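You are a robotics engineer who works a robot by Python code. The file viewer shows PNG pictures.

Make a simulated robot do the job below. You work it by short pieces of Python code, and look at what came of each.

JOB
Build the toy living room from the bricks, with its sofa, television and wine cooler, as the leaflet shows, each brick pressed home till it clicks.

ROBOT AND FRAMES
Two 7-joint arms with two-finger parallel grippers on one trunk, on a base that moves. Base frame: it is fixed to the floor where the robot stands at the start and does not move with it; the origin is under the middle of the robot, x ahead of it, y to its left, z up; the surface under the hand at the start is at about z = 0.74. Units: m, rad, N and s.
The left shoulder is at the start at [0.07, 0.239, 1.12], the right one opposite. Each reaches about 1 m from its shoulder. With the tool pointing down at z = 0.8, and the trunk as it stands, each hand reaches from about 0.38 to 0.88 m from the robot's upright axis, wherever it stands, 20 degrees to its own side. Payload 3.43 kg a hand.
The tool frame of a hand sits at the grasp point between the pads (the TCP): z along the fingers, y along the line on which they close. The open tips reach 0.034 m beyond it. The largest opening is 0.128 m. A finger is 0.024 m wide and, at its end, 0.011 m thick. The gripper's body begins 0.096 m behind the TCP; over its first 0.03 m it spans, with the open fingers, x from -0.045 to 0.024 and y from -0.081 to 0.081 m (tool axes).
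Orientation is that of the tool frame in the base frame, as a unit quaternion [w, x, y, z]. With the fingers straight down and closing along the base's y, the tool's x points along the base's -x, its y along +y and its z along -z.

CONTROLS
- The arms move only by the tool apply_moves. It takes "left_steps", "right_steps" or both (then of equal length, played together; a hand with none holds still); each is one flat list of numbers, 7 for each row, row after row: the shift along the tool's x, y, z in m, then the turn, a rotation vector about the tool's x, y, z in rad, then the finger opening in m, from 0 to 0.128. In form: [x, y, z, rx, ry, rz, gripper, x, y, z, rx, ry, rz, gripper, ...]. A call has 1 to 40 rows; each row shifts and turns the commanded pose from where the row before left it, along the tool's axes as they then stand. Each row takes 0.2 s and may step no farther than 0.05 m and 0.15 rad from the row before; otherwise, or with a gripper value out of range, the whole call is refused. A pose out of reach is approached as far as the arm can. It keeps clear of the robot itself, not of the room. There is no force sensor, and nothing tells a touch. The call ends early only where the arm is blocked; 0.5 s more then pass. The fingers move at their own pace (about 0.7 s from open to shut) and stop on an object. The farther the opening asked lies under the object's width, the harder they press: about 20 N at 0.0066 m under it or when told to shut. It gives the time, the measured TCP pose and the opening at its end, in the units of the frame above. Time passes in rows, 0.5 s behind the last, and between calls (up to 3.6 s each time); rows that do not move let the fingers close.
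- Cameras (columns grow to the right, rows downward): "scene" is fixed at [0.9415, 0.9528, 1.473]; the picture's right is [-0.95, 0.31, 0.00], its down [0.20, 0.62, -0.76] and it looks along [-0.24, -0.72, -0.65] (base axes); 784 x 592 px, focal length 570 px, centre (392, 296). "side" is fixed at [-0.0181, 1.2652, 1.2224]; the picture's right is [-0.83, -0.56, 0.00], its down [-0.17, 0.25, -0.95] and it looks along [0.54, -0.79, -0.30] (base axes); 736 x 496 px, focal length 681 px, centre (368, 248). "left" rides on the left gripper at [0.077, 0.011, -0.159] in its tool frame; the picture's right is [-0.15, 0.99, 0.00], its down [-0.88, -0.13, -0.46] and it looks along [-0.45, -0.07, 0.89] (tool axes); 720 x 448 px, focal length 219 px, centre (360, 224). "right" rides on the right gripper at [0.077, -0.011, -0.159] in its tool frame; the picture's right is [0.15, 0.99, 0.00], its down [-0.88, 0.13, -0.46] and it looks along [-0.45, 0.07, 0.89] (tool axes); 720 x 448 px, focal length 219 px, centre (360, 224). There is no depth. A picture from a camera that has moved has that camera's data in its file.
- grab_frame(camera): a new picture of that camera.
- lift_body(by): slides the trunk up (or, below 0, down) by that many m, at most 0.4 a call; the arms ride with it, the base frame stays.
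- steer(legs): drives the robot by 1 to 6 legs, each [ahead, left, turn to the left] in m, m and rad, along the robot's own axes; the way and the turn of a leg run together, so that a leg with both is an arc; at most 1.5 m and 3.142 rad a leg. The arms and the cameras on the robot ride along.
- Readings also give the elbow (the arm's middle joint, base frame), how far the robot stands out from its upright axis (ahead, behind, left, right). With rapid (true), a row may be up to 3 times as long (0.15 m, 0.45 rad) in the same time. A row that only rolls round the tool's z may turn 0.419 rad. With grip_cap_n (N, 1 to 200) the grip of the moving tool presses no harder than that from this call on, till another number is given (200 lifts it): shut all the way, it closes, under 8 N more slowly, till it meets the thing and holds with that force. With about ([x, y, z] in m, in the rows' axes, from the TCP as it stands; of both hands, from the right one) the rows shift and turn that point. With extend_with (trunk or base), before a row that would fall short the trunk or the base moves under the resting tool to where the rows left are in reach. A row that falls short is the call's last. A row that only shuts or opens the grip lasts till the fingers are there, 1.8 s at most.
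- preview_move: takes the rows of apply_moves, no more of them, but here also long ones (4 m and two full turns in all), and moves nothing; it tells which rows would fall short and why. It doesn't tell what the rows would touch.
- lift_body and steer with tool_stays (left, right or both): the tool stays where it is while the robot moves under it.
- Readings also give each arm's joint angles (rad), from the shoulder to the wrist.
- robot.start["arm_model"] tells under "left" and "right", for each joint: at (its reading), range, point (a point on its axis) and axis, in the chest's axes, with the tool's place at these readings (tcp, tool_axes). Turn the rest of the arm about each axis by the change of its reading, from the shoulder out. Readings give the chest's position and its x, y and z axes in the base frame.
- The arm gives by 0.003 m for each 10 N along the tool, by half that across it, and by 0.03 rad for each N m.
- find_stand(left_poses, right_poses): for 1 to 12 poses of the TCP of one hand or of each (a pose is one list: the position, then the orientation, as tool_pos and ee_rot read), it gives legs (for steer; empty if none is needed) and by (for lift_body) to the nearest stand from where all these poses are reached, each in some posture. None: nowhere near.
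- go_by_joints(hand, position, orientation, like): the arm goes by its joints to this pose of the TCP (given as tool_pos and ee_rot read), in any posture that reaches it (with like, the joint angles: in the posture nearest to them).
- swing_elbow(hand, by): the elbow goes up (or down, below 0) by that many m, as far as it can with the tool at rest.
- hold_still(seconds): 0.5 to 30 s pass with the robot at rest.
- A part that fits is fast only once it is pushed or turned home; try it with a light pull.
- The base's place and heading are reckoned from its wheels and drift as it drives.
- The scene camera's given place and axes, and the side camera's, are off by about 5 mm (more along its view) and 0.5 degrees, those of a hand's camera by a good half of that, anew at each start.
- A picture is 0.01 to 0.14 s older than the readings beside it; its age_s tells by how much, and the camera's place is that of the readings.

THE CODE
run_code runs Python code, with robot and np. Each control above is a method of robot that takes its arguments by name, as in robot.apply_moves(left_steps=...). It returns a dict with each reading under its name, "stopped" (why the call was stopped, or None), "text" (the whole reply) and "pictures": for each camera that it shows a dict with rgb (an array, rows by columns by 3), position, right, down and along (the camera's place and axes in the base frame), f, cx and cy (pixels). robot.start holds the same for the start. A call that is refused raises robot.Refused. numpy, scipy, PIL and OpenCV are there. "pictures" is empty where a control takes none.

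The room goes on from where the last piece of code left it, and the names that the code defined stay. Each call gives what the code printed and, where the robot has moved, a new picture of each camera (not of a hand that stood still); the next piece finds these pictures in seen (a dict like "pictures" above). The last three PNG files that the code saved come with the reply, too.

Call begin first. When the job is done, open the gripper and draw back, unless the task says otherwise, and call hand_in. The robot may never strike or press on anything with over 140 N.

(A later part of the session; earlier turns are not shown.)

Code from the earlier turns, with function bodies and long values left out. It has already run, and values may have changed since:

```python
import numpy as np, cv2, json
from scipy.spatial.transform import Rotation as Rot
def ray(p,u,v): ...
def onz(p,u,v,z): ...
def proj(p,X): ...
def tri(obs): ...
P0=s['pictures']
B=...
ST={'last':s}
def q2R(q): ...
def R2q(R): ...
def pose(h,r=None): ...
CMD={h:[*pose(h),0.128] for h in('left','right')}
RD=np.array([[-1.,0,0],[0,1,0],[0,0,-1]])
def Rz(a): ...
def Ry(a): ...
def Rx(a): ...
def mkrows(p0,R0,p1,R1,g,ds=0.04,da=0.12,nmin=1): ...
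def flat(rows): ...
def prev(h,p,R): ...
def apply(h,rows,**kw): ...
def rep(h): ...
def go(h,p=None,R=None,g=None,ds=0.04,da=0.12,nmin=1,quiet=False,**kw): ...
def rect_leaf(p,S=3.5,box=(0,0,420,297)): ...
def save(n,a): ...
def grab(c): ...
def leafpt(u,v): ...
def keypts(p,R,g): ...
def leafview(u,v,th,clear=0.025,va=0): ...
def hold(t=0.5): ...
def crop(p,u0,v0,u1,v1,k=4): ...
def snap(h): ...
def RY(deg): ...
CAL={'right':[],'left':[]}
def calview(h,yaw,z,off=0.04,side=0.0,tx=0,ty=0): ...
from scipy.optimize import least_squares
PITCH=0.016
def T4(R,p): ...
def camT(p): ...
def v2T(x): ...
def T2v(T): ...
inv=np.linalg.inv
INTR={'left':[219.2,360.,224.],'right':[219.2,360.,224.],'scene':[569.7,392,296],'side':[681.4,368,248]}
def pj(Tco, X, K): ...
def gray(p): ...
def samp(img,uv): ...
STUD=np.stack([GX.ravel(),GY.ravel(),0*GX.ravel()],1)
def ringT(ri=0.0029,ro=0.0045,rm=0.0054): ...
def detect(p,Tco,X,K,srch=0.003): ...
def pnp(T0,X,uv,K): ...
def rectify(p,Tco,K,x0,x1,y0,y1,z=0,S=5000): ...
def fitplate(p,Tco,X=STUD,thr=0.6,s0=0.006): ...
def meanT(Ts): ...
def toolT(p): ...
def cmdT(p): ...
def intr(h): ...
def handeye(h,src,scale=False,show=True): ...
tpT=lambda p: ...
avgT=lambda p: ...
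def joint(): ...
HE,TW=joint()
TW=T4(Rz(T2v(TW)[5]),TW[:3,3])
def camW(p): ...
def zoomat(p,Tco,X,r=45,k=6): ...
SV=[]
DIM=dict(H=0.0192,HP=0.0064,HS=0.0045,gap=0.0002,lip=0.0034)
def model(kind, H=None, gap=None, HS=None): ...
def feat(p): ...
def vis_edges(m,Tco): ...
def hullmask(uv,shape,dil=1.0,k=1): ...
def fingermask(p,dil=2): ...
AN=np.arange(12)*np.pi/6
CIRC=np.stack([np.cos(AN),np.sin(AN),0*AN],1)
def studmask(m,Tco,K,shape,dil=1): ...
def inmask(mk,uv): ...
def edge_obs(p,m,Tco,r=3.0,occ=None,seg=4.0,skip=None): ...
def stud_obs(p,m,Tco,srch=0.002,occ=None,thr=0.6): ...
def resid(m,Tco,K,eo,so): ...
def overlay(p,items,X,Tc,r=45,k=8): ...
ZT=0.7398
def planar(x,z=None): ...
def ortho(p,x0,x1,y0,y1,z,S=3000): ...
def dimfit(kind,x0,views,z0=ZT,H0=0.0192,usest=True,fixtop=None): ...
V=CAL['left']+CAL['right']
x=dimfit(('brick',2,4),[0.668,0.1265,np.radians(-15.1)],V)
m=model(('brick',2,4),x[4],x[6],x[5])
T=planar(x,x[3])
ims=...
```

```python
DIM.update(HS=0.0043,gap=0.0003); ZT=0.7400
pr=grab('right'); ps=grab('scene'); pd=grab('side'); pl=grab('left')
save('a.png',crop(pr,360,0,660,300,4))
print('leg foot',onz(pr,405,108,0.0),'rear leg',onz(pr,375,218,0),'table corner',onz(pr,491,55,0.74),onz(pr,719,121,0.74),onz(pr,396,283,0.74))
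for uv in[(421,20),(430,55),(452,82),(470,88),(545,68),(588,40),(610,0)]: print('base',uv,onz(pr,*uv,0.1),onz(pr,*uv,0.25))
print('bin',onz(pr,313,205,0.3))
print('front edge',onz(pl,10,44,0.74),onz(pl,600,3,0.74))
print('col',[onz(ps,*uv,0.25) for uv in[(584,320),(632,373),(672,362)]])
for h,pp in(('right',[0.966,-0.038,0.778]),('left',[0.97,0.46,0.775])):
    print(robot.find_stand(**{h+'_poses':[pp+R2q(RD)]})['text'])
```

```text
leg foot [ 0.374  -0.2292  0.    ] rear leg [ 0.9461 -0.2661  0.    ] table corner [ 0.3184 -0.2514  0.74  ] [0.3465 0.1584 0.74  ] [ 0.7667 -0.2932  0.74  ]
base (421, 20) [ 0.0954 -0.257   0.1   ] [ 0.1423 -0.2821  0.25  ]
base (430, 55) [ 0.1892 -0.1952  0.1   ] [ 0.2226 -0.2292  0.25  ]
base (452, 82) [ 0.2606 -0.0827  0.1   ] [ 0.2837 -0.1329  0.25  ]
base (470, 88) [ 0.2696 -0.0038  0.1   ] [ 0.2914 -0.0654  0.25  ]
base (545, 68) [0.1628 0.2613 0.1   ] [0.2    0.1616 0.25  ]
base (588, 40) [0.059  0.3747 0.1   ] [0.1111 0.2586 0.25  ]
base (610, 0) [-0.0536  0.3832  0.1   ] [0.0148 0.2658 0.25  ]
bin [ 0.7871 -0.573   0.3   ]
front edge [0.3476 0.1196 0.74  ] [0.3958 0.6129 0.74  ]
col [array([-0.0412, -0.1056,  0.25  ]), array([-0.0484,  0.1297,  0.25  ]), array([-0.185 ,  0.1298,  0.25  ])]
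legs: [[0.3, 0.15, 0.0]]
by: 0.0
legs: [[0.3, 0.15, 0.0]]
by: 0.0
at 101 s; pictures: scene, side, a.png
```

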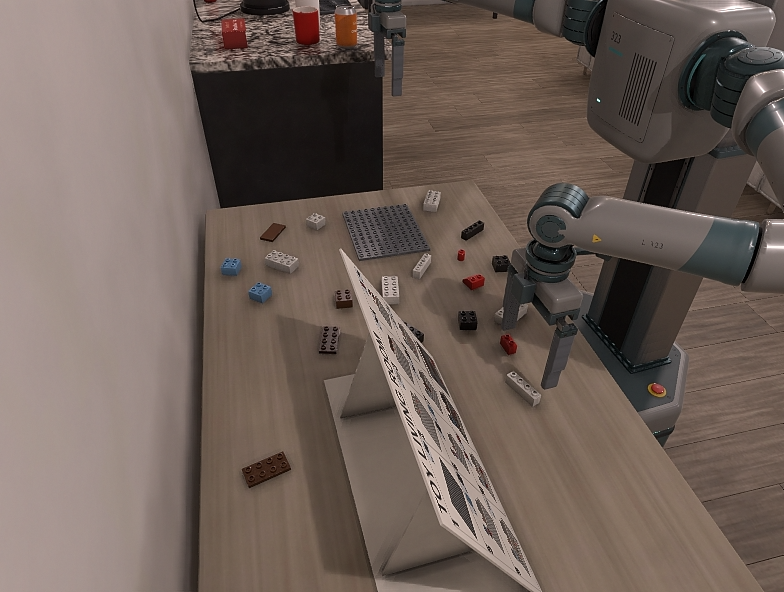

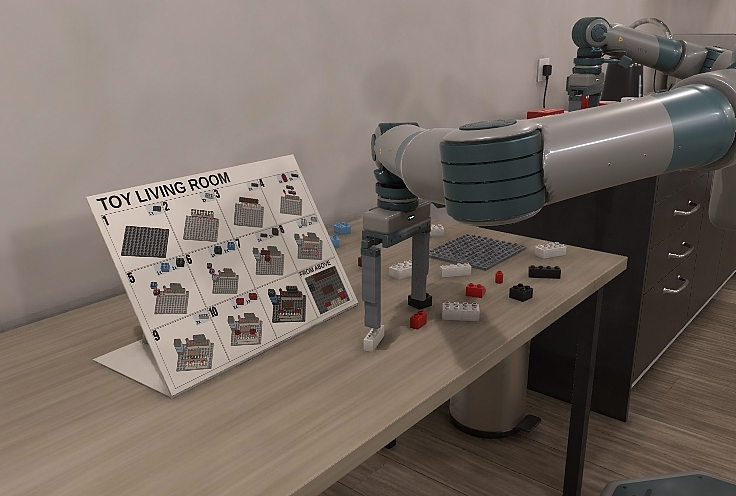

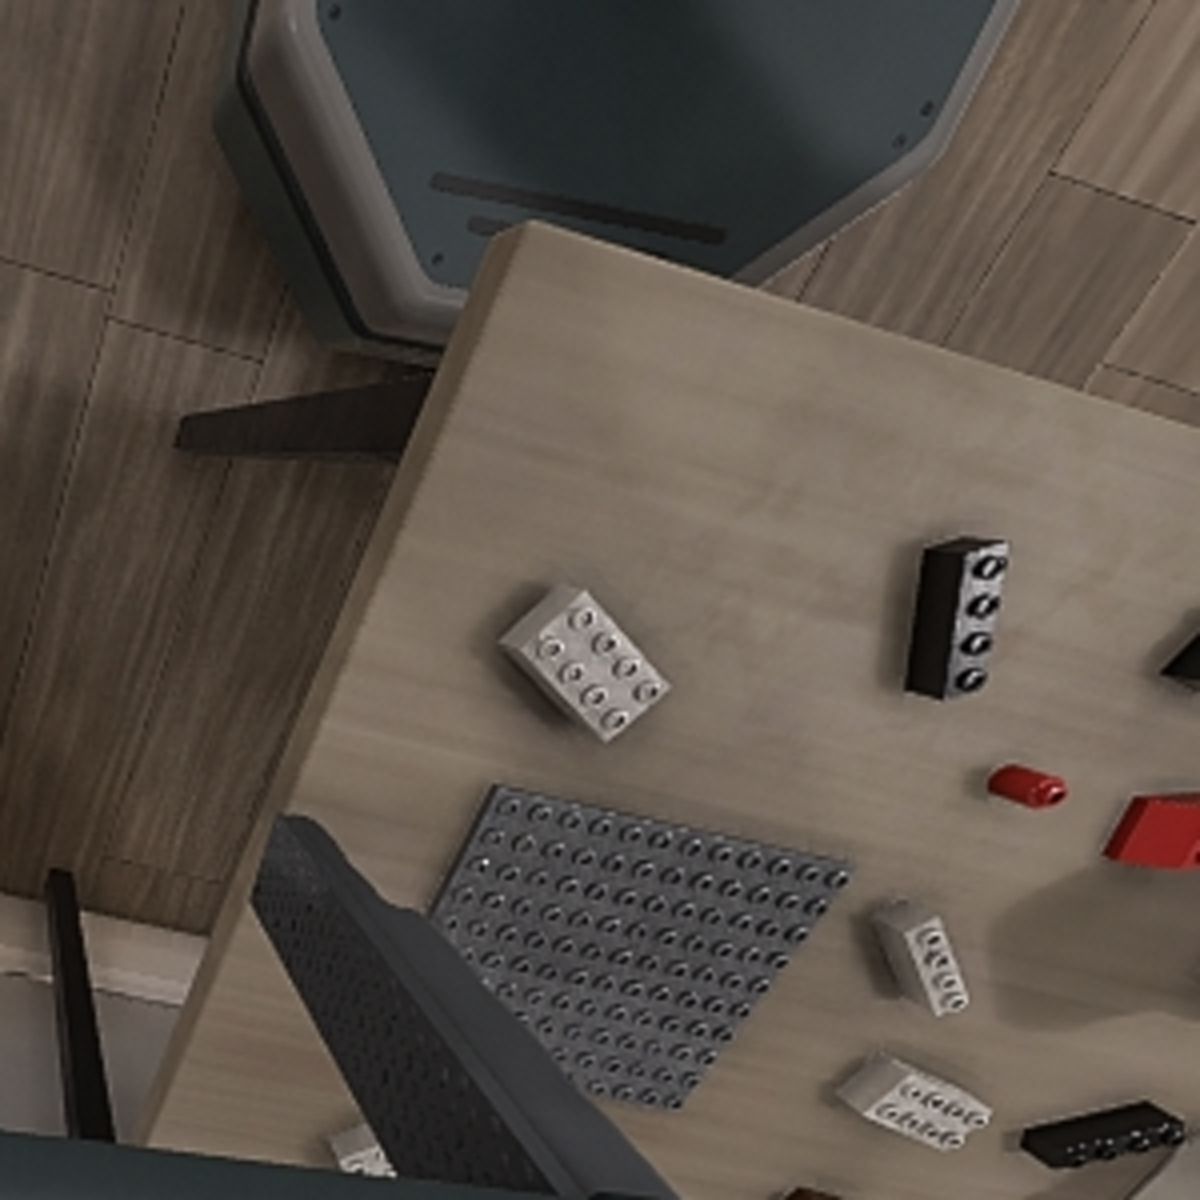

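```python
KIND=dict(w24a=('brick',2,4),w24b=('brick',2,4),w24c=('brick',2,4),w24d=('brick',2,4),brp1=('plate',2,4),brp2=('plate',2,4),cyl=('round',1,1),k14a=('brick',1,4),k14b=('brick',1,4),k22a=('brick',2,2),k22b=('brick',2,2),bl1=('brick',2,2),bl2=('brick',2,2),br22=('brick',2,2),tile=('tile',2,4),w22=('brick',2,2),w14a=('brick',1,4),w14b=('brick',1,4),slope=('slope',2,2),r12=('brick',1,2))
MOD={k:model(v) for k,v in KIND.items()}
def coarse(p,m,Tcw,xy,rad=0.02,yaws=None,step=0.0015,occ=None):
    K=INTR[p['h']]; F_=cv2.GaussianBlur(feat(p),(0,0),1.0)
    gx=cv2.Sobel(F_,cv2.CV_32F,1,0)/8; gy=cv2.Sobel(F_,cv2.CV_32F,0,1)/8
    if occ is not None: gx[occ]=0;gy[occ]=0
    a=np.arange(-rad,rad+1e-9,step); D=np.stack([*np.meshgrid(a,a,indexing='ij')],-1).reshape(-1,2); D=np.c_[D,np.zeros(len(D))]
    if yaws is None: yaws=np.radians(np.arange(0,{'slope':360,'round':1}.get(m['t'],90 if abs(m['a']-m['b'])<1e-6 else 180),3))
    best=(-1,)
    for yw in yaws:
        T=planar([*xy,yw]); P=[];N=[]
        for i,j,sil in vis_edges(m,Tcw@T):
            A,Bq=m['V'][i],m['V'][j]; a_,b_=pj(Tcw@T,np.array([A,Bq]),K); L=np.linalg.norm(b_-a_); n=max(1,int(L/3))
            if L<1: continue
            X=A+np.outer((np.arange(n)+.5)/n,Bq-A); P.append(X@T[:3,:3].T+T[:3,3]); d=(b_-a_)/L; N.append(np.tile([-d[1],d[0]],(n,1))*(1 if sil else .5))
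        P=np.vstack(P);N=np.vstack(N); uv=pj(Tcw,P[None]+D[:,None],K)
        u=np.clip(uv[...,0].astype(int),0,gx.shape[1]-1);v=np.clip(uv[...,1].astype(int),0,gx.shape[0]-1)
        g=np.linalg.norm(gx[v,u]*N[None,:,0:1]+gy[v,u]*N[None,:,1:2],axis=-1)
        sc=np.minimum(g,10).sum(1)/np.linalg.norm(N,axis=1).sum(); k=sc.argmax()
        if sc[k]>best[0]: best=(sc[k],np.array([xy[0]+D[k,0],xy[1]+D[k,1],yw]))
    return best[1],best[0]
def fitplanar(p,m,Tcw,x,occ=None,rs=(3,2,1.5),z=None,freez=False):
    K=INTR[p['h']]; x=np.r_[x[:3],0.0]; z=ZT if z is None else z; x00=x.copy()
    for r in rs:
        T=Tcw@planar(x,z+x[3]); eo,so=edge_obs(p,m,T,r,occ),stud_obs(p,m,T,0.001*max(r,1.5),occ)
        f=lambda x:np.r_[resid(m,Tcw@planar(x,z+x[3]),K,eo,so),x[3]/(0.01 if freez else 1e-5)*0.3,(x[2]-x00[2])*(100 if m['t']=='round' else 0.01)]
        R_=least_squares(f,x,loss='cauchy',f_scale=0.3,x_scale=[1e-3,1e-3,.02,1e-3]); x=R_.x
    return (x if freez else x[:3]),dict(ne=len(eo),ns=len(so),med=round(float(np.median(abs(R_.fun))),2))
def mosaic(ims,nc=4):
    ims=list(ims)
    while len(ims)%nc and len(ims)>nc: ims.append(ims[0]*0)
    return np.vstack([np.hstack(ims[i:i+nc]) for i in range(0,len(ims),nc)])
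def label(im,t): cv2.putText(im,t,(5,20),cv2.FONT_HERSHEY_SIMPLEX,0.6,(255,255,0),1,cv2.LINE_AA); return im
POS={k:np.r_[onz(P0['scene'],*uv,0.75)[:2]+[-0.006,-0.004],0] for k,uv in B.items()}
ALLV=CAL['left']+CAL['right']+SV
ims=[]
for k in ['w24a','w24c','w24d','k14b','k14a','k22a','k22b','cyl','slope','r12','w14a','w14b','w22','br22','brp1','tile']:
    best=None
    for p in ALLV:
        Tcw=inv(camW(p)); X=np.r_[POS[k][:2],0.75]
        c=pj(Tcw,np.r_[X+CIRC*0.04,X[None]],INTR[p['h']])
        if 'fm' not in p:p['fm']=fingermask(p)
        if (Tcw@np.r_[X,1])[2]<0.05 or inmask(p['fm'],c).any(): continue
        d=np.linalg.norm(camW(p)[:3,3]-X)
        if best is None or d<best[0]: best=(d,p)
    if best is None: print(k,'no view');continue
    p=best[1];Tcw=inv(camW(p)); x,sc=coarse(p,MOD[k],Tcw,POS[k][:2],0.024,occ=p['fm']); x,inf=fitplanar(p,MOD[k],Tcw,x,p['fm'])
    print(k,x[:2],round(np.degrees(x[2]),1),round(sc,1),inf,round(best[0],3)); POS[k]=x
    ims.append(label(overlay(p,[(MOD[k],Tcw@planar(x),(0,255,0))],[0,0,0.01],Tcw@planar(x),45,4),k))
save('a.png',mosaic(ims))
```

```text
w24a [ 0.4663 -0.1666] 149.3 9.2 {'ne': 97, 'ns': 8, 'med': 0.04} 0.256
w24c [0.6697 0.1264] 164.4 10.1 {'ne': 76, 'ns': 8, 'med': 0.09} 0.23
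w24d [0.4726 0.2614] 118.5 10.0 {'ne': 55, 'ns': 8, 'med': 0.09} 0.228
k14b [ 0.4235 -0.0196] 116.6 9.2 {'ne': 65, 'ns': 4, 'med': 0.25} 0.312
k14a [0.6741 0.248 ] 28.6 7.7 {'ne': 44, 'ns': 4, 'med': 0.27} 0.286
k22a [0.4199 0.1158] 77.2 9.6 {'ne': 52, 'ns': 4, 'med': 0.35} 0.293
k22b [0.5595 0.2551] 73.5 9.1 {'ne': 33, 'ns': 2, 'med': 0.21} 0.245
cyl [0.4883 0.0614] 0.0 10.7 {'ne': 34, 'ns': 1, 'med': 0.29} 0.231
slope [0.4981 0.1463] 282.9 10.3 {'ne': 36, 'ns': 2, 'med': 0.23} 0.233
r12 [0.5151 0.3337] 1.3 10.3 {'ne': 48, 'ns': 2, 'med': 0.21} 0.322
w14a [0.581  0.0723] 137.4 10.0 {'ne': 44, 'ns': 4, 'med': 0.07} 0.228
w14b [0.5403 0.4348] 16.7 8.9 {'ne': 57, 'ns': 4, 'med': 0.07} 0.274
w22 [ 0.7556 -0.1626] 37.8 8.9 {'ne': 56, 'ns': 4, 'med': 0.17} 0.26
br22 [0.7645 0.1246] 80.7 8.4 {'ne': 47, 'ns': 4, 'med': 0.23} 0.262
brp1 no view
tile [ 0.855  -0.1585] 142.6 10.1 {'ne': 67, 'ns': 0, 'med': 0.13} 0.331
at 101 s; pictures: a.png
```

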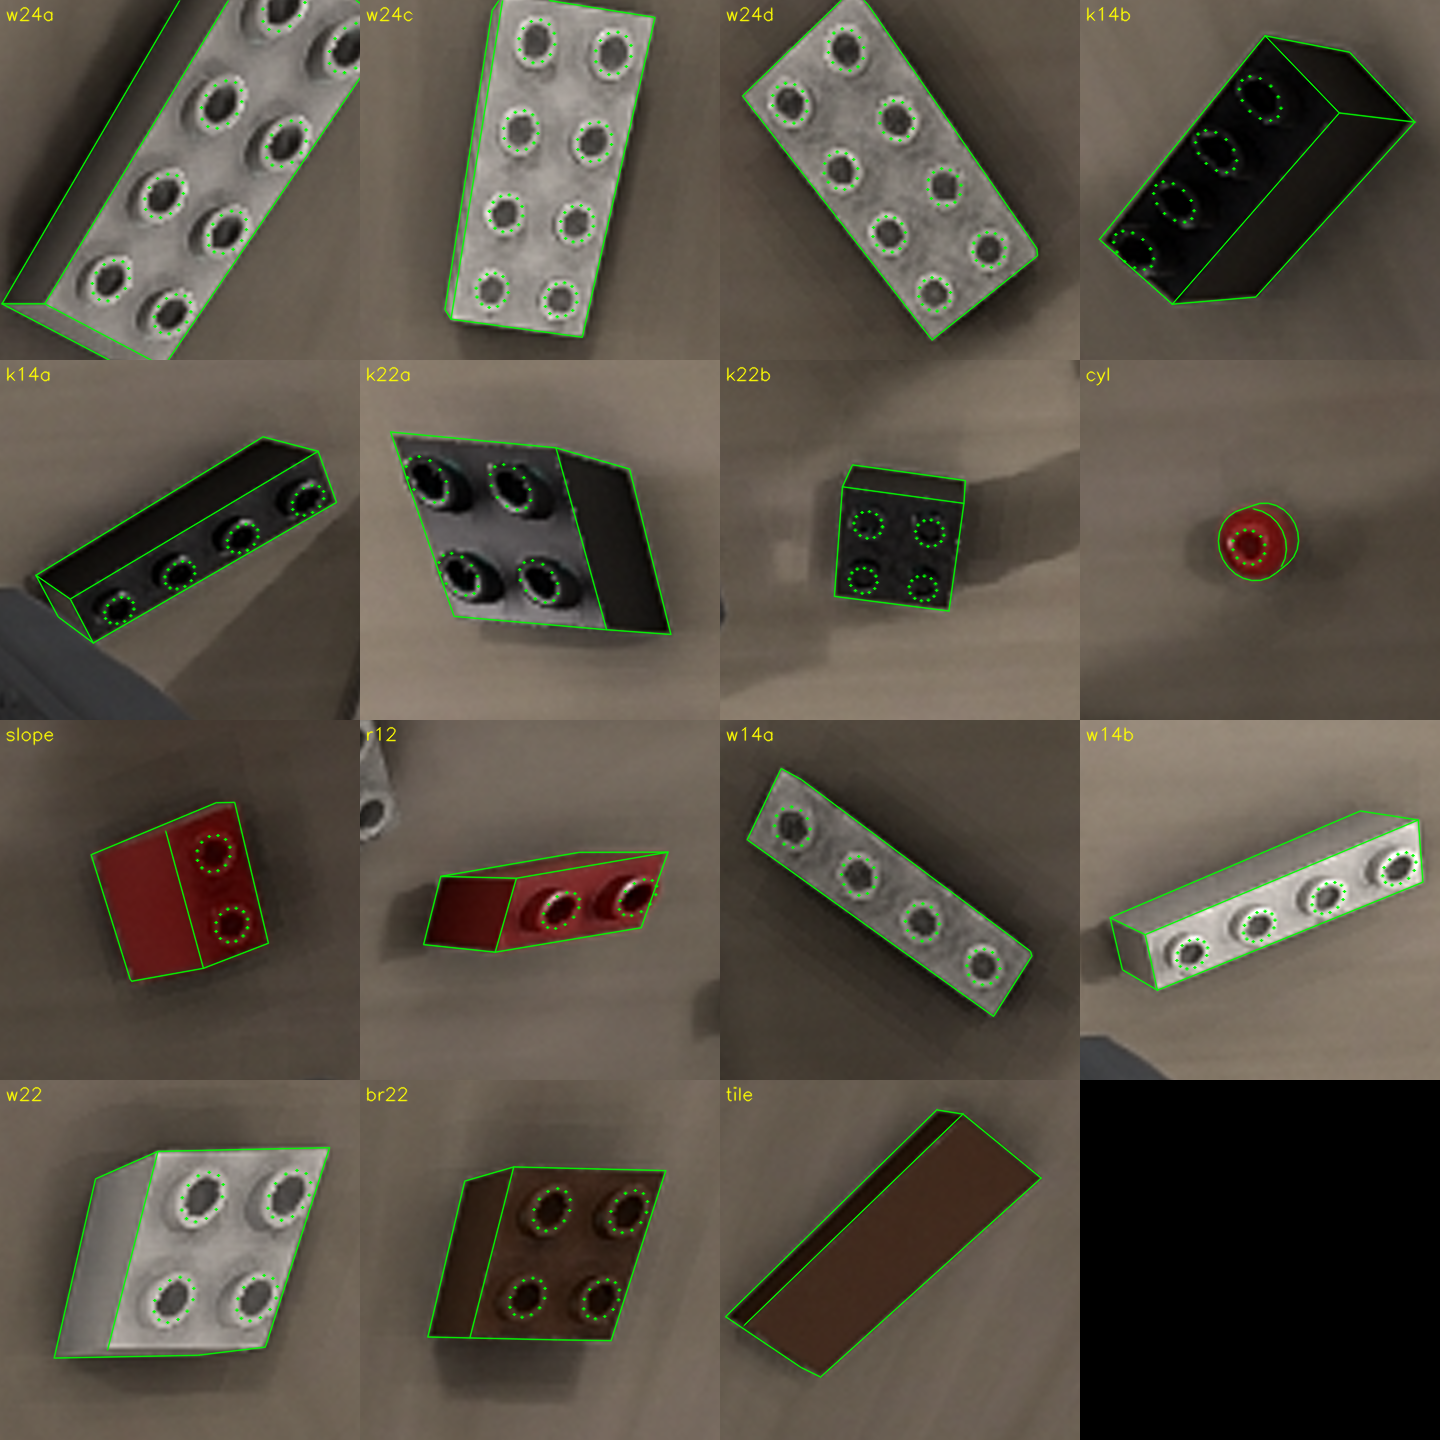

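```python
def truetool(p,X=STUD,s0=0.004):
    Tco,n,e=fitplate(p,inv(camW(p))@TW,X,s0=s0); p['n']=n
    return TW@inv(Tco)@inv(HE[p['h']])
def terr(p,T):
    return np.round((T[:3,3]-p['cp'])*1000,2),np.round(np.degrees(Rot.from_matrix(T[:3,:3]@p['cR'].T).as_rotvec()),2)
go('left',[0.5,0.35,0.95],RY(0),quiet=True)
go('right',[0.58,-0.25,0.9],RY(-90),quiet=True)
go('right',[0.61,-0.21,0.79],RY(-90),g=0.02,quiet=True)
for z in [0.782,0.779,0.777,0.776,0.775,0.774,0.773,0.772]:
    go('right',[0.61,-0.21,z],quiet=True); p=snap('right'); T=truetool(p)
    print(z,T[:3,3],*terr(p,T),p['n'],p['tp'],p['g'])
    if T[2,3]-z>0.0035: break
save('a.png',crop(p,290,120,430,260,8))
go('right',[0.61,-0.21,0.79],quiet=True);p=snap('right'); T=truetool(p);print(T[:3,3],*terr(p,T))
```

```text
0.782 [ 0.6077 -0.2085  0.7829] [-2.31  1.53  0.93] [-0.01  0.16 -0.06] 73 [ 0.6071 -0.2085  0.7834] 0.0197
0.779 [ 0.6074 -0.2088  0.7802] [-2.65  1.22  1.15] [-0.01  0.14 -0.07] 72 [ 0.6068 -0.2088  0.7809] 0.0197
0.777 [ 0.6079 -0.2094  0.7781] [-2.13  0.6   1.12] [ 0.03  0.16 -0.07] 71 [ 0.6072 -0.2094  0.7783] 0.0197
0.776 [ 0.6086 -0.21    0.7773] [-1.35 -0.02  1.31] [-0.01  0.13 -0.07] 71 [ 0.6081 -0.2092  0.7783] 0.0197
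0.775 [ 0.608  -0.2103  0.7768] [-2.01 -0.27  1.79] [-0.04  0.13 -0.08] 71 [ 0.6073 -0.21    0.7766] 0.0197
0.774 [ 0.6076 -0.2105  0.7758] [-2.4  -0.5   1.81] [-0.01  0.13 -0.07] 70 [ 0.6066 -0.2097  0.7756] 0.0197
0.773 [ 0.6079 -0.2111  0.7739] [-2.08 -1.15  0.89] [ 0.02  0.13 -0.09] 69 [ 0.6077 -0.2106  0.774 ] 0.0196
0.772 [ 0.608  -0.2111  0.7739] [-2.02 -1.15  1.85] [ 0.01  0.09 -0.09] 69 [ 0.6077 -0.2106  0.774 ] 0.0197
[ 0.6079 -0.2113  0.7907] [-2.08 -1.31  0.72] [-0.    0.15 -0.07]
at 113 s; pictures: scene, right, left, side, a.png
```

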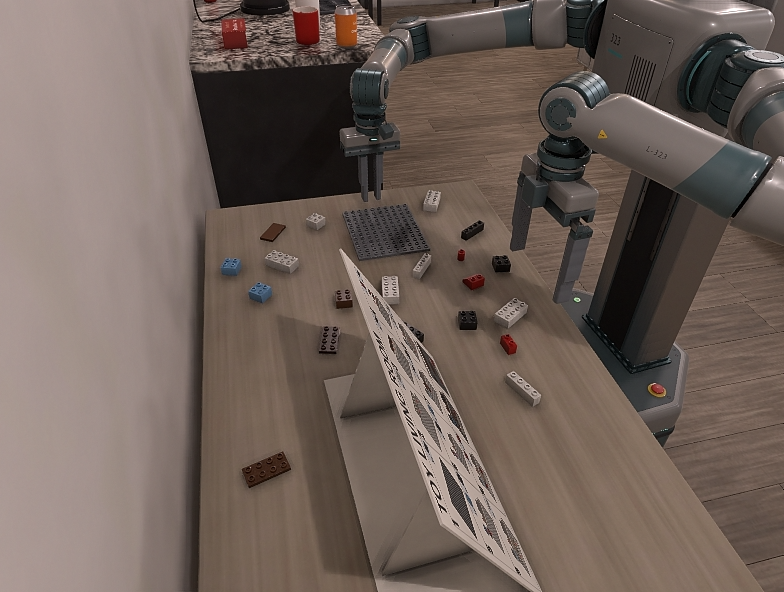

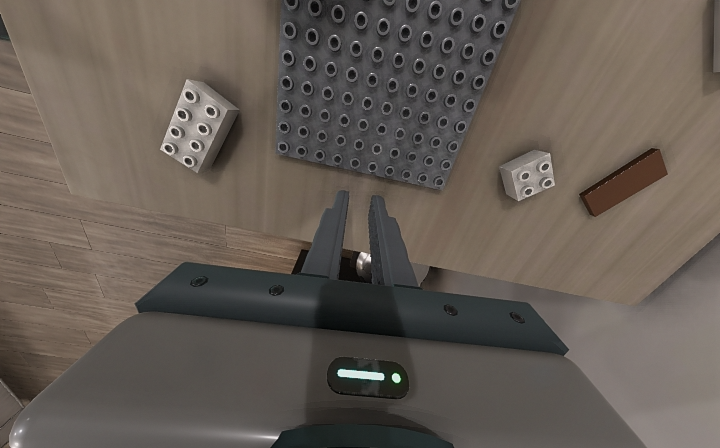

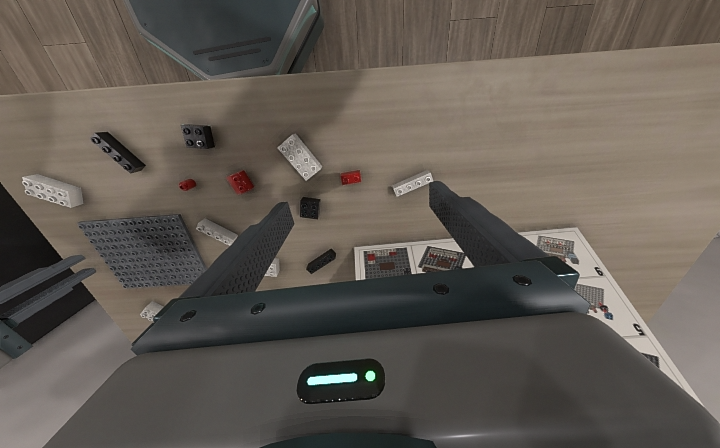

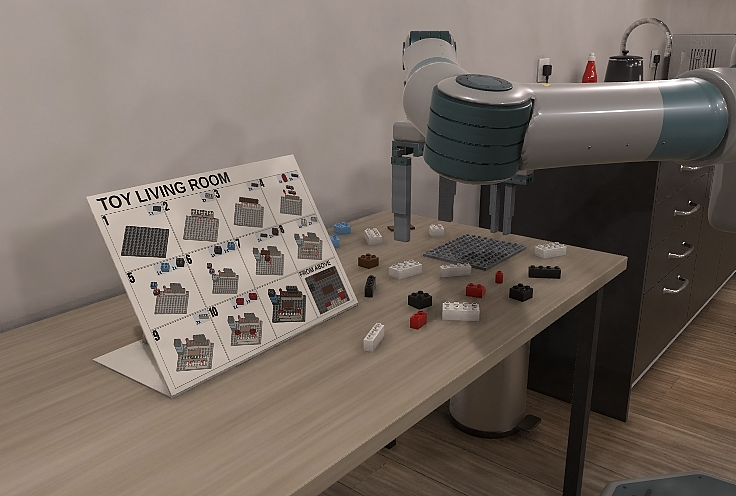

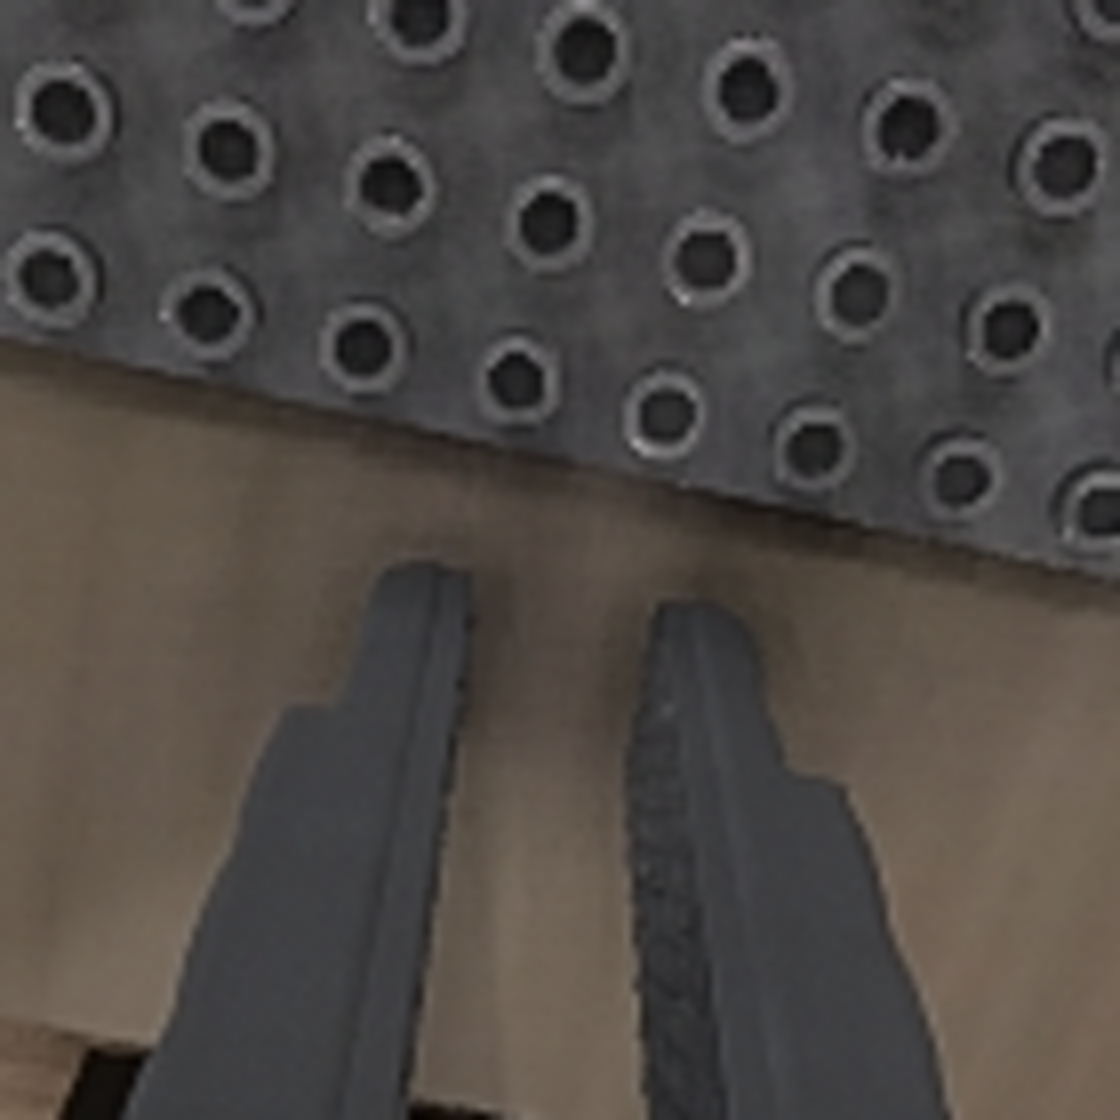

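```python
def meas(tag,h='right'):
    p=snap(h); T=truetool(p); print(tag,ST['last']['t'],*terr(p,T),'read',np.round((p['tp']-p['cp'])*1000,1),p['chest'],p['q']); return T
go('right',[0.61,-0.13,0.81],quiet=True)
meas('start')
for i in range(3): hold(0.5); meas('hold')
for i in range(4): go('right',quiet=True); meas('zero row')
for i in range(2): go('right',nmin=8,quiet=True); meas('8 zero rows')
for i in range(5): go('right',CMD['right'][0]+[0.0002,0,0],quiet=True); meas('+0.2x')
for i in range(5): go('right',CMD['right'][0]+[0,0,-0.001],quiet=True); meas('-1z')
for i in range(3): go('right',CMD['right'][0]+[0,0,-0.005],quiet=True); meas('-5z')
```

```text
start 114.2 [-1.   -2.5   2.05] [-0.23  0.23 -0.12] read [-1.1 -2.4  2.4] [0.0047, -0.0001, 1.1196] [1.335, 0.536, -1.415, 1.733, -1.77, 1.637, -0.393]
hold 114.7 [-0.84 -2.04  2.24] [-0.14  0.22 -0.07] read [-1.  -1.9  2.5] [0.0047, -0.0, 1.1196] [1.335, 0.536, -1.415, 1.733, -1.77, 1.635, -0.394]
hold 115.2 [-0.9  -2.17  2.14] [-0.13  0.23 -0.08] read [-1.  -2.   2.4] [0.0047, -0.0, 1.1196] [1.335, 0.536, -1.415, 1.733, -1.77, 1.635, -0.394]
hold 115.7 [-0.9  -2.21  2.14] [-0.14  0.21 -0.08] read [-1.  -2.1  2.4] [0.0047, -0.0, 1.1196] [1.335, 0.536, -1.415, 1.733, -1.77, 1.635, -0.394]
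zero row 116.0 [-0.94 -2.21  2.13] [-0.14  0.18 -0.08] read [-1.  -2.1  2.4] [0.0047, -0.0, 1.1196] [1.335, 0.536, -1.415, 1.733, -1.77, 1.635, -0.394]
zero row 116.3 [-0.93 -2.2   2.15] [-0.14  0.19 -0.08] read [-1.  -2.1  2.4] [0.0047, -0.0, 1.1196] [1.335, 0.536, -1.415, 1.733, -1.77, 1.635, -0.394]
zero row 116.6 [-0.92 -2.17  2.17] [-0.16  0.2  -0.08] read [-1.  -2.   2.4] [0.0047, -0.0, 1.1196] [1.335, 0.536, -1.415, 1.733, -1.77, 1.635, -0.394]
zero row 116.9 [-0.87 -2.18  2.16] [-0.14  0.24 -0.08] read [-1.  -2.   2.4] [0.0047, -0.0, 1.1196] [1.335, 0.536, -1.415, 1.733, -1.77, 1.635, -0.394]
8 zero rows 118.6 [-0.9  -2.18  2.15] [-0.14  0.21 -0.08] read [-1.  -2.   2.4] [0.0047, -0.0, 1.1196] [1.335, 0.536, -1.415, 1.733, -1.77, 1.635, -0.394]
8 zero rows 120.3 [-0.9  -2.18  2.14] [-0.14  0.22 -0.08] read [-1.  -2.   2.4] [0.0047, -0.0, 1.1196] [1.335, 0.536, -1.415, 1.733, -1.77, 1.635, -0.394]
+0.2x 120.6 [-1.07 -2.18  2.16] [-0.14  0.24 -0.08] read [-1.2 -2.   2.4] [0.0047, -0.0, 1.1196] [1.335, 0.536, -1.415, 1.733, -1.77, 1.635, -0.394]
+0.2x 121.1 [-1.38 -1.38  2.17] [-0.12  0.22 -0.08] read [-1.3 -0.6  1.9] [0.0047, -0.0, 1.1196] [1.335, 0.534, -1.415, 1.733, -1.77, 1.635, -0.393]
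+0.2x 121.3 [-1.51 -1.24  2.26] [-0.14  0.23 -0.08] read [-1.5 -0.5  1.9] [0.0047, -0.0, 1.1196] [1.335, 0.534, -1.415, 1.733, -1.77, 1.635, -0.393]
+0.2x 121.6 [-1.72 -1.19  2.29] [-0.14  0.21 -0.08] read [-1.6 -0.4  2. ] [0.0047, -0.0, 1.1196] [1.335, 0.534, -1.415, 1.733, -1.77, 1.635, -0.393]
+0.2x 121.9 [-1.9  -1.18  2.31] [-0.13  0.21 -0.07] read [-1.8 -0.4  2. ] [0.0047, -0.0, 1.1196] [1.335, 0.534, -1.415, 1.733, -1.77, 1.635, -0.393]
-1z 122.5 [-1.27 -1.45  2.45] [-0.13  0.25 -0.08] read [-3.2 -1.   2.7] [0.0047, -0.0, 1.1196] [1.333, 0.534, -1.415, 1.73, -1.772, 1.634, -0.394]
-1z 123.1 [-1.77 -0.43  2.23] [-0.1   0.26 -0.07] read [-3.1 -1.2  3.9] [0.0047, -0.0, 1.1196] [1.332, 0.532, -1.417, 1.731, -1.773, 1.634, -0.393]
-1z 123.5 [-1.25 -0.5   2.33] [-0.11  0.24 -0.09] read [-1.2 -0.2  1.9] [0.0047, -0.0, 1.1196] [1.332, 0.531, -1.417, 1.728, -1.775, 1.632, -0.394]
-1z 124.1 [-2.1  -0.14  2.21] [-0.11  0.19 -0.09] read [-2.6 -0.1  2.2] [0.0047, -0.0, 1.1196] [1.33, 0.531, -1.419, 1.73, -1.777, 1.63, -0.393]
-1z 124.5 [-1.5  -0.38  2.55] [-0.12  0.22 -0.09] read [-2.1  0.2  1.6] [0.0047, -0.0, 1.1196] [1.328, 0.531, -1.419, 1.728, -1.777, 1.63, -0.394]
-5z 125.3 [-2.5  -0.85  1.67] [-0.13  0.23 -0.08] read [-2.7 -2.1  1.7] [0.0047, -0.0, 1.1196] [1.321, 0.532, -1.422, 1.73, -1.785, 1.623, -0.394]
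-5z 126.0 [-2.16 -0.75  2.35] [-0.13  0.27 -0.08] read [-1.7 -0.7  2.2] [0.0047, -0.0, 1.1196] [1.314, 0.531, -1.426, 1.724, -1.791, 1.618, -0.396]
-5z 126.6 [-2.75 -0.39  2.27] [-0.13  0.25 -0.08] read [-3.   0.5  2.6] [0.0048, -0.0, 1.1196] [1.309, 0.531, -1.429, 1.723, -1.798, 1.611, -0.398]
at 127 s; pictures: scene, right, side
```

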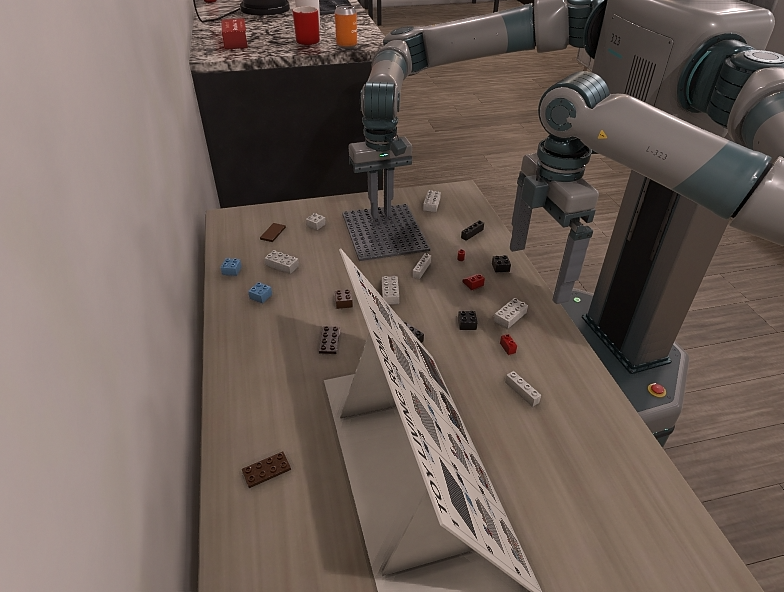

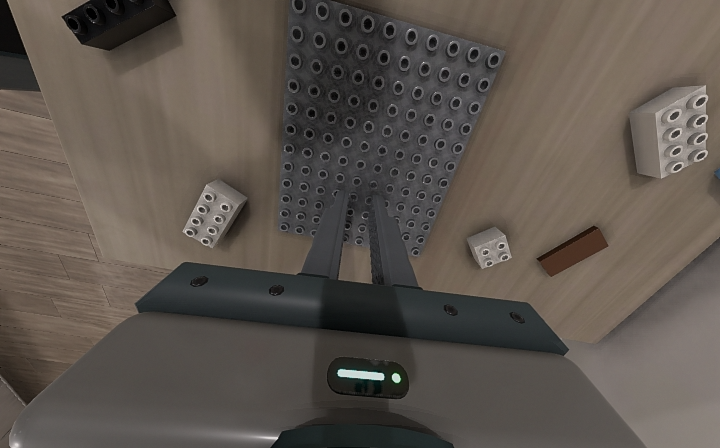

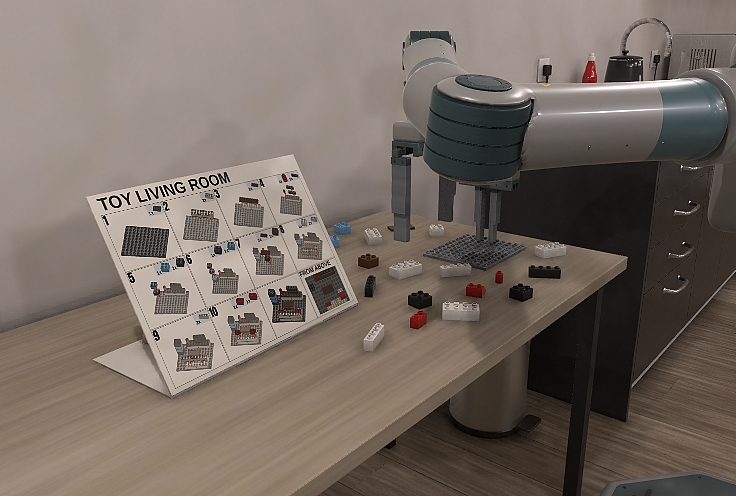

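```python
def lift(by):
    r=robot.lift_body(by=float(by)); ST['last']=r
    for h in CMD: CMD[h][0]=CMD[h][0]+[0,0,by]
    if r['stopped']: print('STOPPED',r['stopped'])
    return r
go('right',[0.61,-0.13,0.81],quiet=True); hold(0.5); meas('start')
for by in(-0.005,-0.005,-0.001,-0.001,-0.0005,0.0125):
    r=lift(by); meas('lift %g'%by)
print(r['text'])
hold(0.5); meas('hold')
go('right',quiet=True); meas('zero row')
go('right',CMD['right'][0]+[0,0,0.01],quiet=True); meas('up')
```

```text
start 127.9 [-1.51 -0.41  0.45] [-0.1   0.21 -0.09] read [-1.3 -0.1  0.4] [0.0047, -0.0, 1.1196] [1.332, 0.532, -1.415, 1.733, -1.773, 1.634, -0.391]
lift -0.005 128.6 [-1.8  -0.19  0.49] [-0.16  0.29 -0.06] read [-2.5  0.8 -0.4] [0.0048, 0.0012, 1.1192] [1.332, 0.532, -1.428, 1.733, -1.775, 1.625, -0.389]
lift -0.005 129.6 [-1.7  -0.68  0.4 ] [-0.11  0.25 -0.08] read [-3.  -0.3 -0.5] [0.0046, 0.0021, 1.1128] [1.34, 0.534, -1.436, 1.733, -1.768, 1.618, -0.389]
lift -0.001 130.2 [-2.01 -0.63  0.56] [-0.09  0.27 -0.08] read [-2.4  0.3  0.9] [0.0046, 0.0021, 1.1128] [1.34, 0.534, -1.436, 1.733, -1.768, 1.618, -0.389]
lift -0.001 130.9 [-1.39 -0.82  0.47] [-0.06  0.24 -0.09] read [-1.4 -0.8  1.3] [0.0042, 0.0014, 1.1077] [1.339, 0.534, -1.429, 1.733, -1.768, 1.623, -0.391]
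lift -0.0005 131.5 [-1.8  -0.95  0.49] [-0.1   0.25 -0.09] read [-1.8 -1.   1.3] [0.0041, 0.0014, 1.1077] [1.339, 0.534, -1.429, 1.733, -1.77, 1.623, -0.389]
lift 0.0125 132.3 [-1.83 -1.12 -0.16] [-0.15  0.23 -0.09] read [-2.5 -1.6 -0.7] [0.0052, 0.0015, 1.1208] [1.339, 0.534, -1.431, 1.733, -1.768, 1.623, -0.391]
t: 132.3
left_tool_pos: [0.4981, 0.3497, 0.95]
left_ee_rot: [0.0, 0.001, 1.0, 0.0]
left_gripper_width: 0.128
left_joint angles: [1.559, 1.114, -1.353, 2.107, 1.669, -1.752, 0.997]
left_elbow: [0.2872, 0.6084, 1.1251]
right_tool_pos: [0.6075, -0.1316, 0.8093]
right_ee_rot: [0.0, 0.708, 0.707, -0.002]
right_gripper_width: 0.0197
right_joint angles: [1.339, 0.534, -1.431, 1.733, -1.768, 1.623, -0.391]
right_elbow: [0.4464, -0.4282, 1.0349]
trunk travel left (down, up): [-0.601, 0.339]
robot x, y, heading: [0.0017, -0.0008, -0.0]
stands out: [0.673, 0.299, 0.688, 0.502]
chest position: [0.0052, 0.0015, 1.1208]
chest axes: [[1.0, 0.0, -0.0039], [0.0, 1.0, -0.0009], [0.0039, 0.0009, 1.0]]
hold 132.8 [-1.56 -0.92  0.28] [-0.12  0.23 -0.07] read [-3.1 -0.9  0.6] [0.0054, 0.0015, 1.1208] [1.34, 0.534, -1.429, 1.733, -1.768, 1.623, -0.389]
zero row 133.1 [-1.5  -0.92  0.26] [-0.12  0.23 -0.07] read [-3.1 -1.   0.5] [0.0054, 0.0015, 1.1208] [1.34, 0.534, -1.429, 1.733, -1.768, 1.623, -0.389]
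up 133.8 [-1.14 -1.12  1.26] [-0.14  0.08 -0.07] read [-0.9  0.   2. ] [0.0053, 0.0016, 1.1208] [1.354, 0.536, -1.422, 1.738, -1.754, 1.637, -0.387]
at 134 s; pictures: scene, right, side
```

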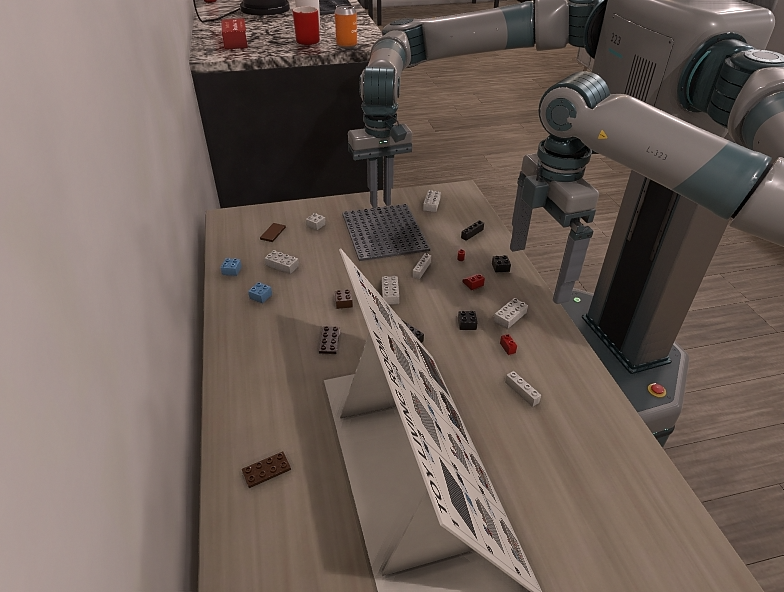

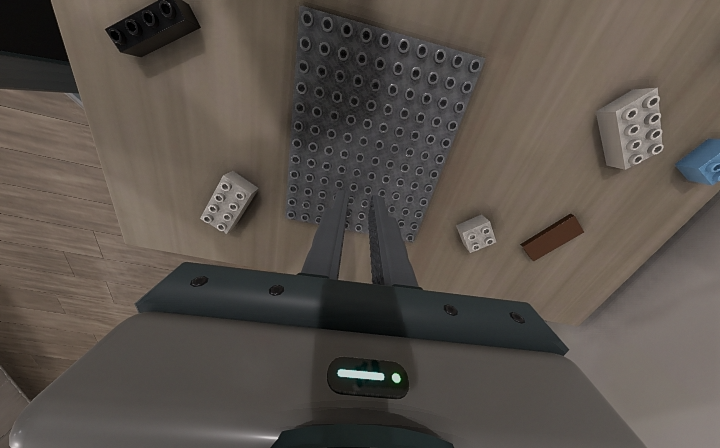

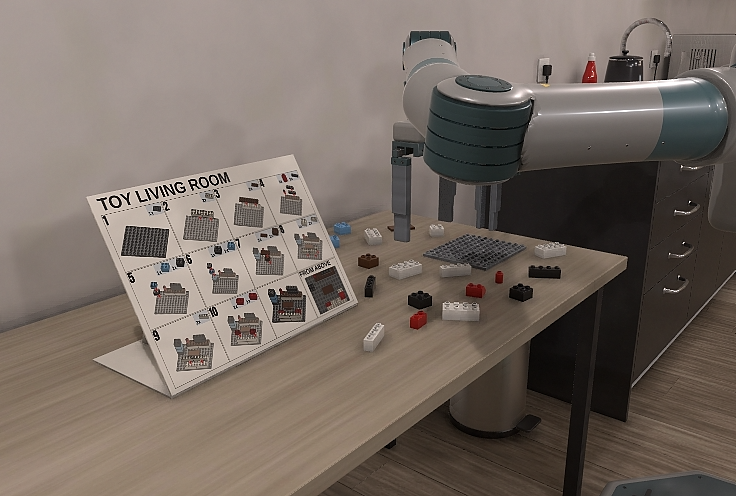

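```python
YAW={'left':0.0,'right':-90.0}
def gy(h,p=None,yaw=None,g=None,ds=0.04,da=0.14,nmin=1):
    p0,R0,g0=CMD[h]; p=p0 if p is None else np.array(p,float); g=g0 if g is None else g
    yaw=YAW[h] if yaw is None else yaw
    n=int(np.ceil(abs(yaw-YAW[h])/150-1e-9)) or 1; rows=[];pa,Ra=p0,R0
    for i in range(1,n+1):
        pb=p0+(p-p0)*i/n; Rb=RY(YAW[h]+(yaw-YAW[h])*i/n); rows+=mkrows(pa,Ra,pb,Rb,g,ds,da,nmin); pa,Ra=pb,Rb
    YAW[h]=yaw
    return apply(h,rows)
def grip(h,g,n=1,**kw): return apply(h,[[0,0,0,0,0,0,g]]*n,**kw)
def wrap(a,per): return (a+per/2)%per-per/2
TIP=0.034
def look_brick(h,k,rad=0.006,dyaw=6,freez=False):
    p=snap(h); Tcw=inv(camW(p)); occ=fingermask(p); m=MOD[k]; x=POS[k]
    if rad>0:
        yaws=None if dyaw is None else (np.array([x[2]]) if m['t']=='round' else x[2]+np.radians(np.arange(-dyaw,dyaw+.1,2)))
        x,sc=coarse(p,m,Tcw,x[:2],rad,yaws,0.001 if rad<0.012 else 0.0015,occ)
    x,inf=fitplanar(p,m,Tcw,x,occ,freez=freez); POS[k]=x[:3]
    T=planar(x,ZT+(x[3] if freez else 0))
    p['ov']=label(overlay(p,[(m,Tcw@T,(0,255,0))],[0,0,0.01],Tcw@T,50,6),k); p['Tb']=T; p['inf']=inf
    return p
def approach(h,k,yaw,htip,across='x',dx=0.0,extra=0.018,hover=0.036):
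    m=MOD[k]; w=2*(m['a'] if across=='x' else m['b']); ims=[]
    gy(h,np.r_[POS[k][:2]-RY(yaw)[:2,0]*dx,ZT+TIP+hover],yaw,w+extra); hold(0.5)
    for it,zt in enumerate([hover,htip+0.002,htip,htip,htip]):
        p=look_brick(h,k,0.008 if it==0 else 0.003); Tt=avgT(p)
        ty=np.degrees(np.arctan2(-Tt[0,1],Tt[1,1])); by=np.degrees(POS[k][2])+(90 if across=='x' else 0)
        dyaw=0 if m['t']=='round' else wrap(by-ty,180)
        d=np.r_[POS[k][:2]-RY(ty+dyaw)[:2,0]*dx,ZT+zt]-(Tt[:3,3]+Tt[:3,2]*TIP)
        print(k,'it',it,'d',np.round(d*1000,1),'dyaw',round(dyaw,2),p['inf']); 
        if it==0: ims.append(p['ov'])
        if it>=2 and np.linalg.norm(d[:2])<0.0007 and abs(d[2])<0.0008 and abs(dyaw)<0.5: break
        if it==4: break
        assert np.linalg.norm(d[:2])<(0.015 if it==0 else 0.005) and abs(dyaw)<10
        gy(h,CMD[h][0]+d*(1 if it<2 else 0.8),YAW[h]+dyaw,ds=0.015)
    ims.append(p['ov']); save('a.png',np.hstack(ims)); return p
print(np.degrees(POS['w24a'][2]))
gy('right',[0.52,-0.15,0.83],-120.7,0.05)
p=approach('right','w24a',-120.7,0.008)
```

```text
149.32504902749722
w24a it 0 d [ 1.4  0.4 -2.4] dyaw -0.01 {'ne': 49, 'ns': 8, 'med': 0.12}
w24a it 1 d [ -0.2   0.3 -25.1] dyaw -0.1 {'ne': 47, 'ns': 8, 'med': 0.1}
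w24a it 2 d [-0.2 -0.2 -2.7] dyaw -0.11 {'ne': 55, 'ns': 8, 'med': 0.1}
w24a it 3 d [0.2 0.1 0.1] dyaw 0.39 {'ne': 55, 'ns': 8, 'med': 0.12}
at 139 s; pictures: scene, right, side, a.png
```

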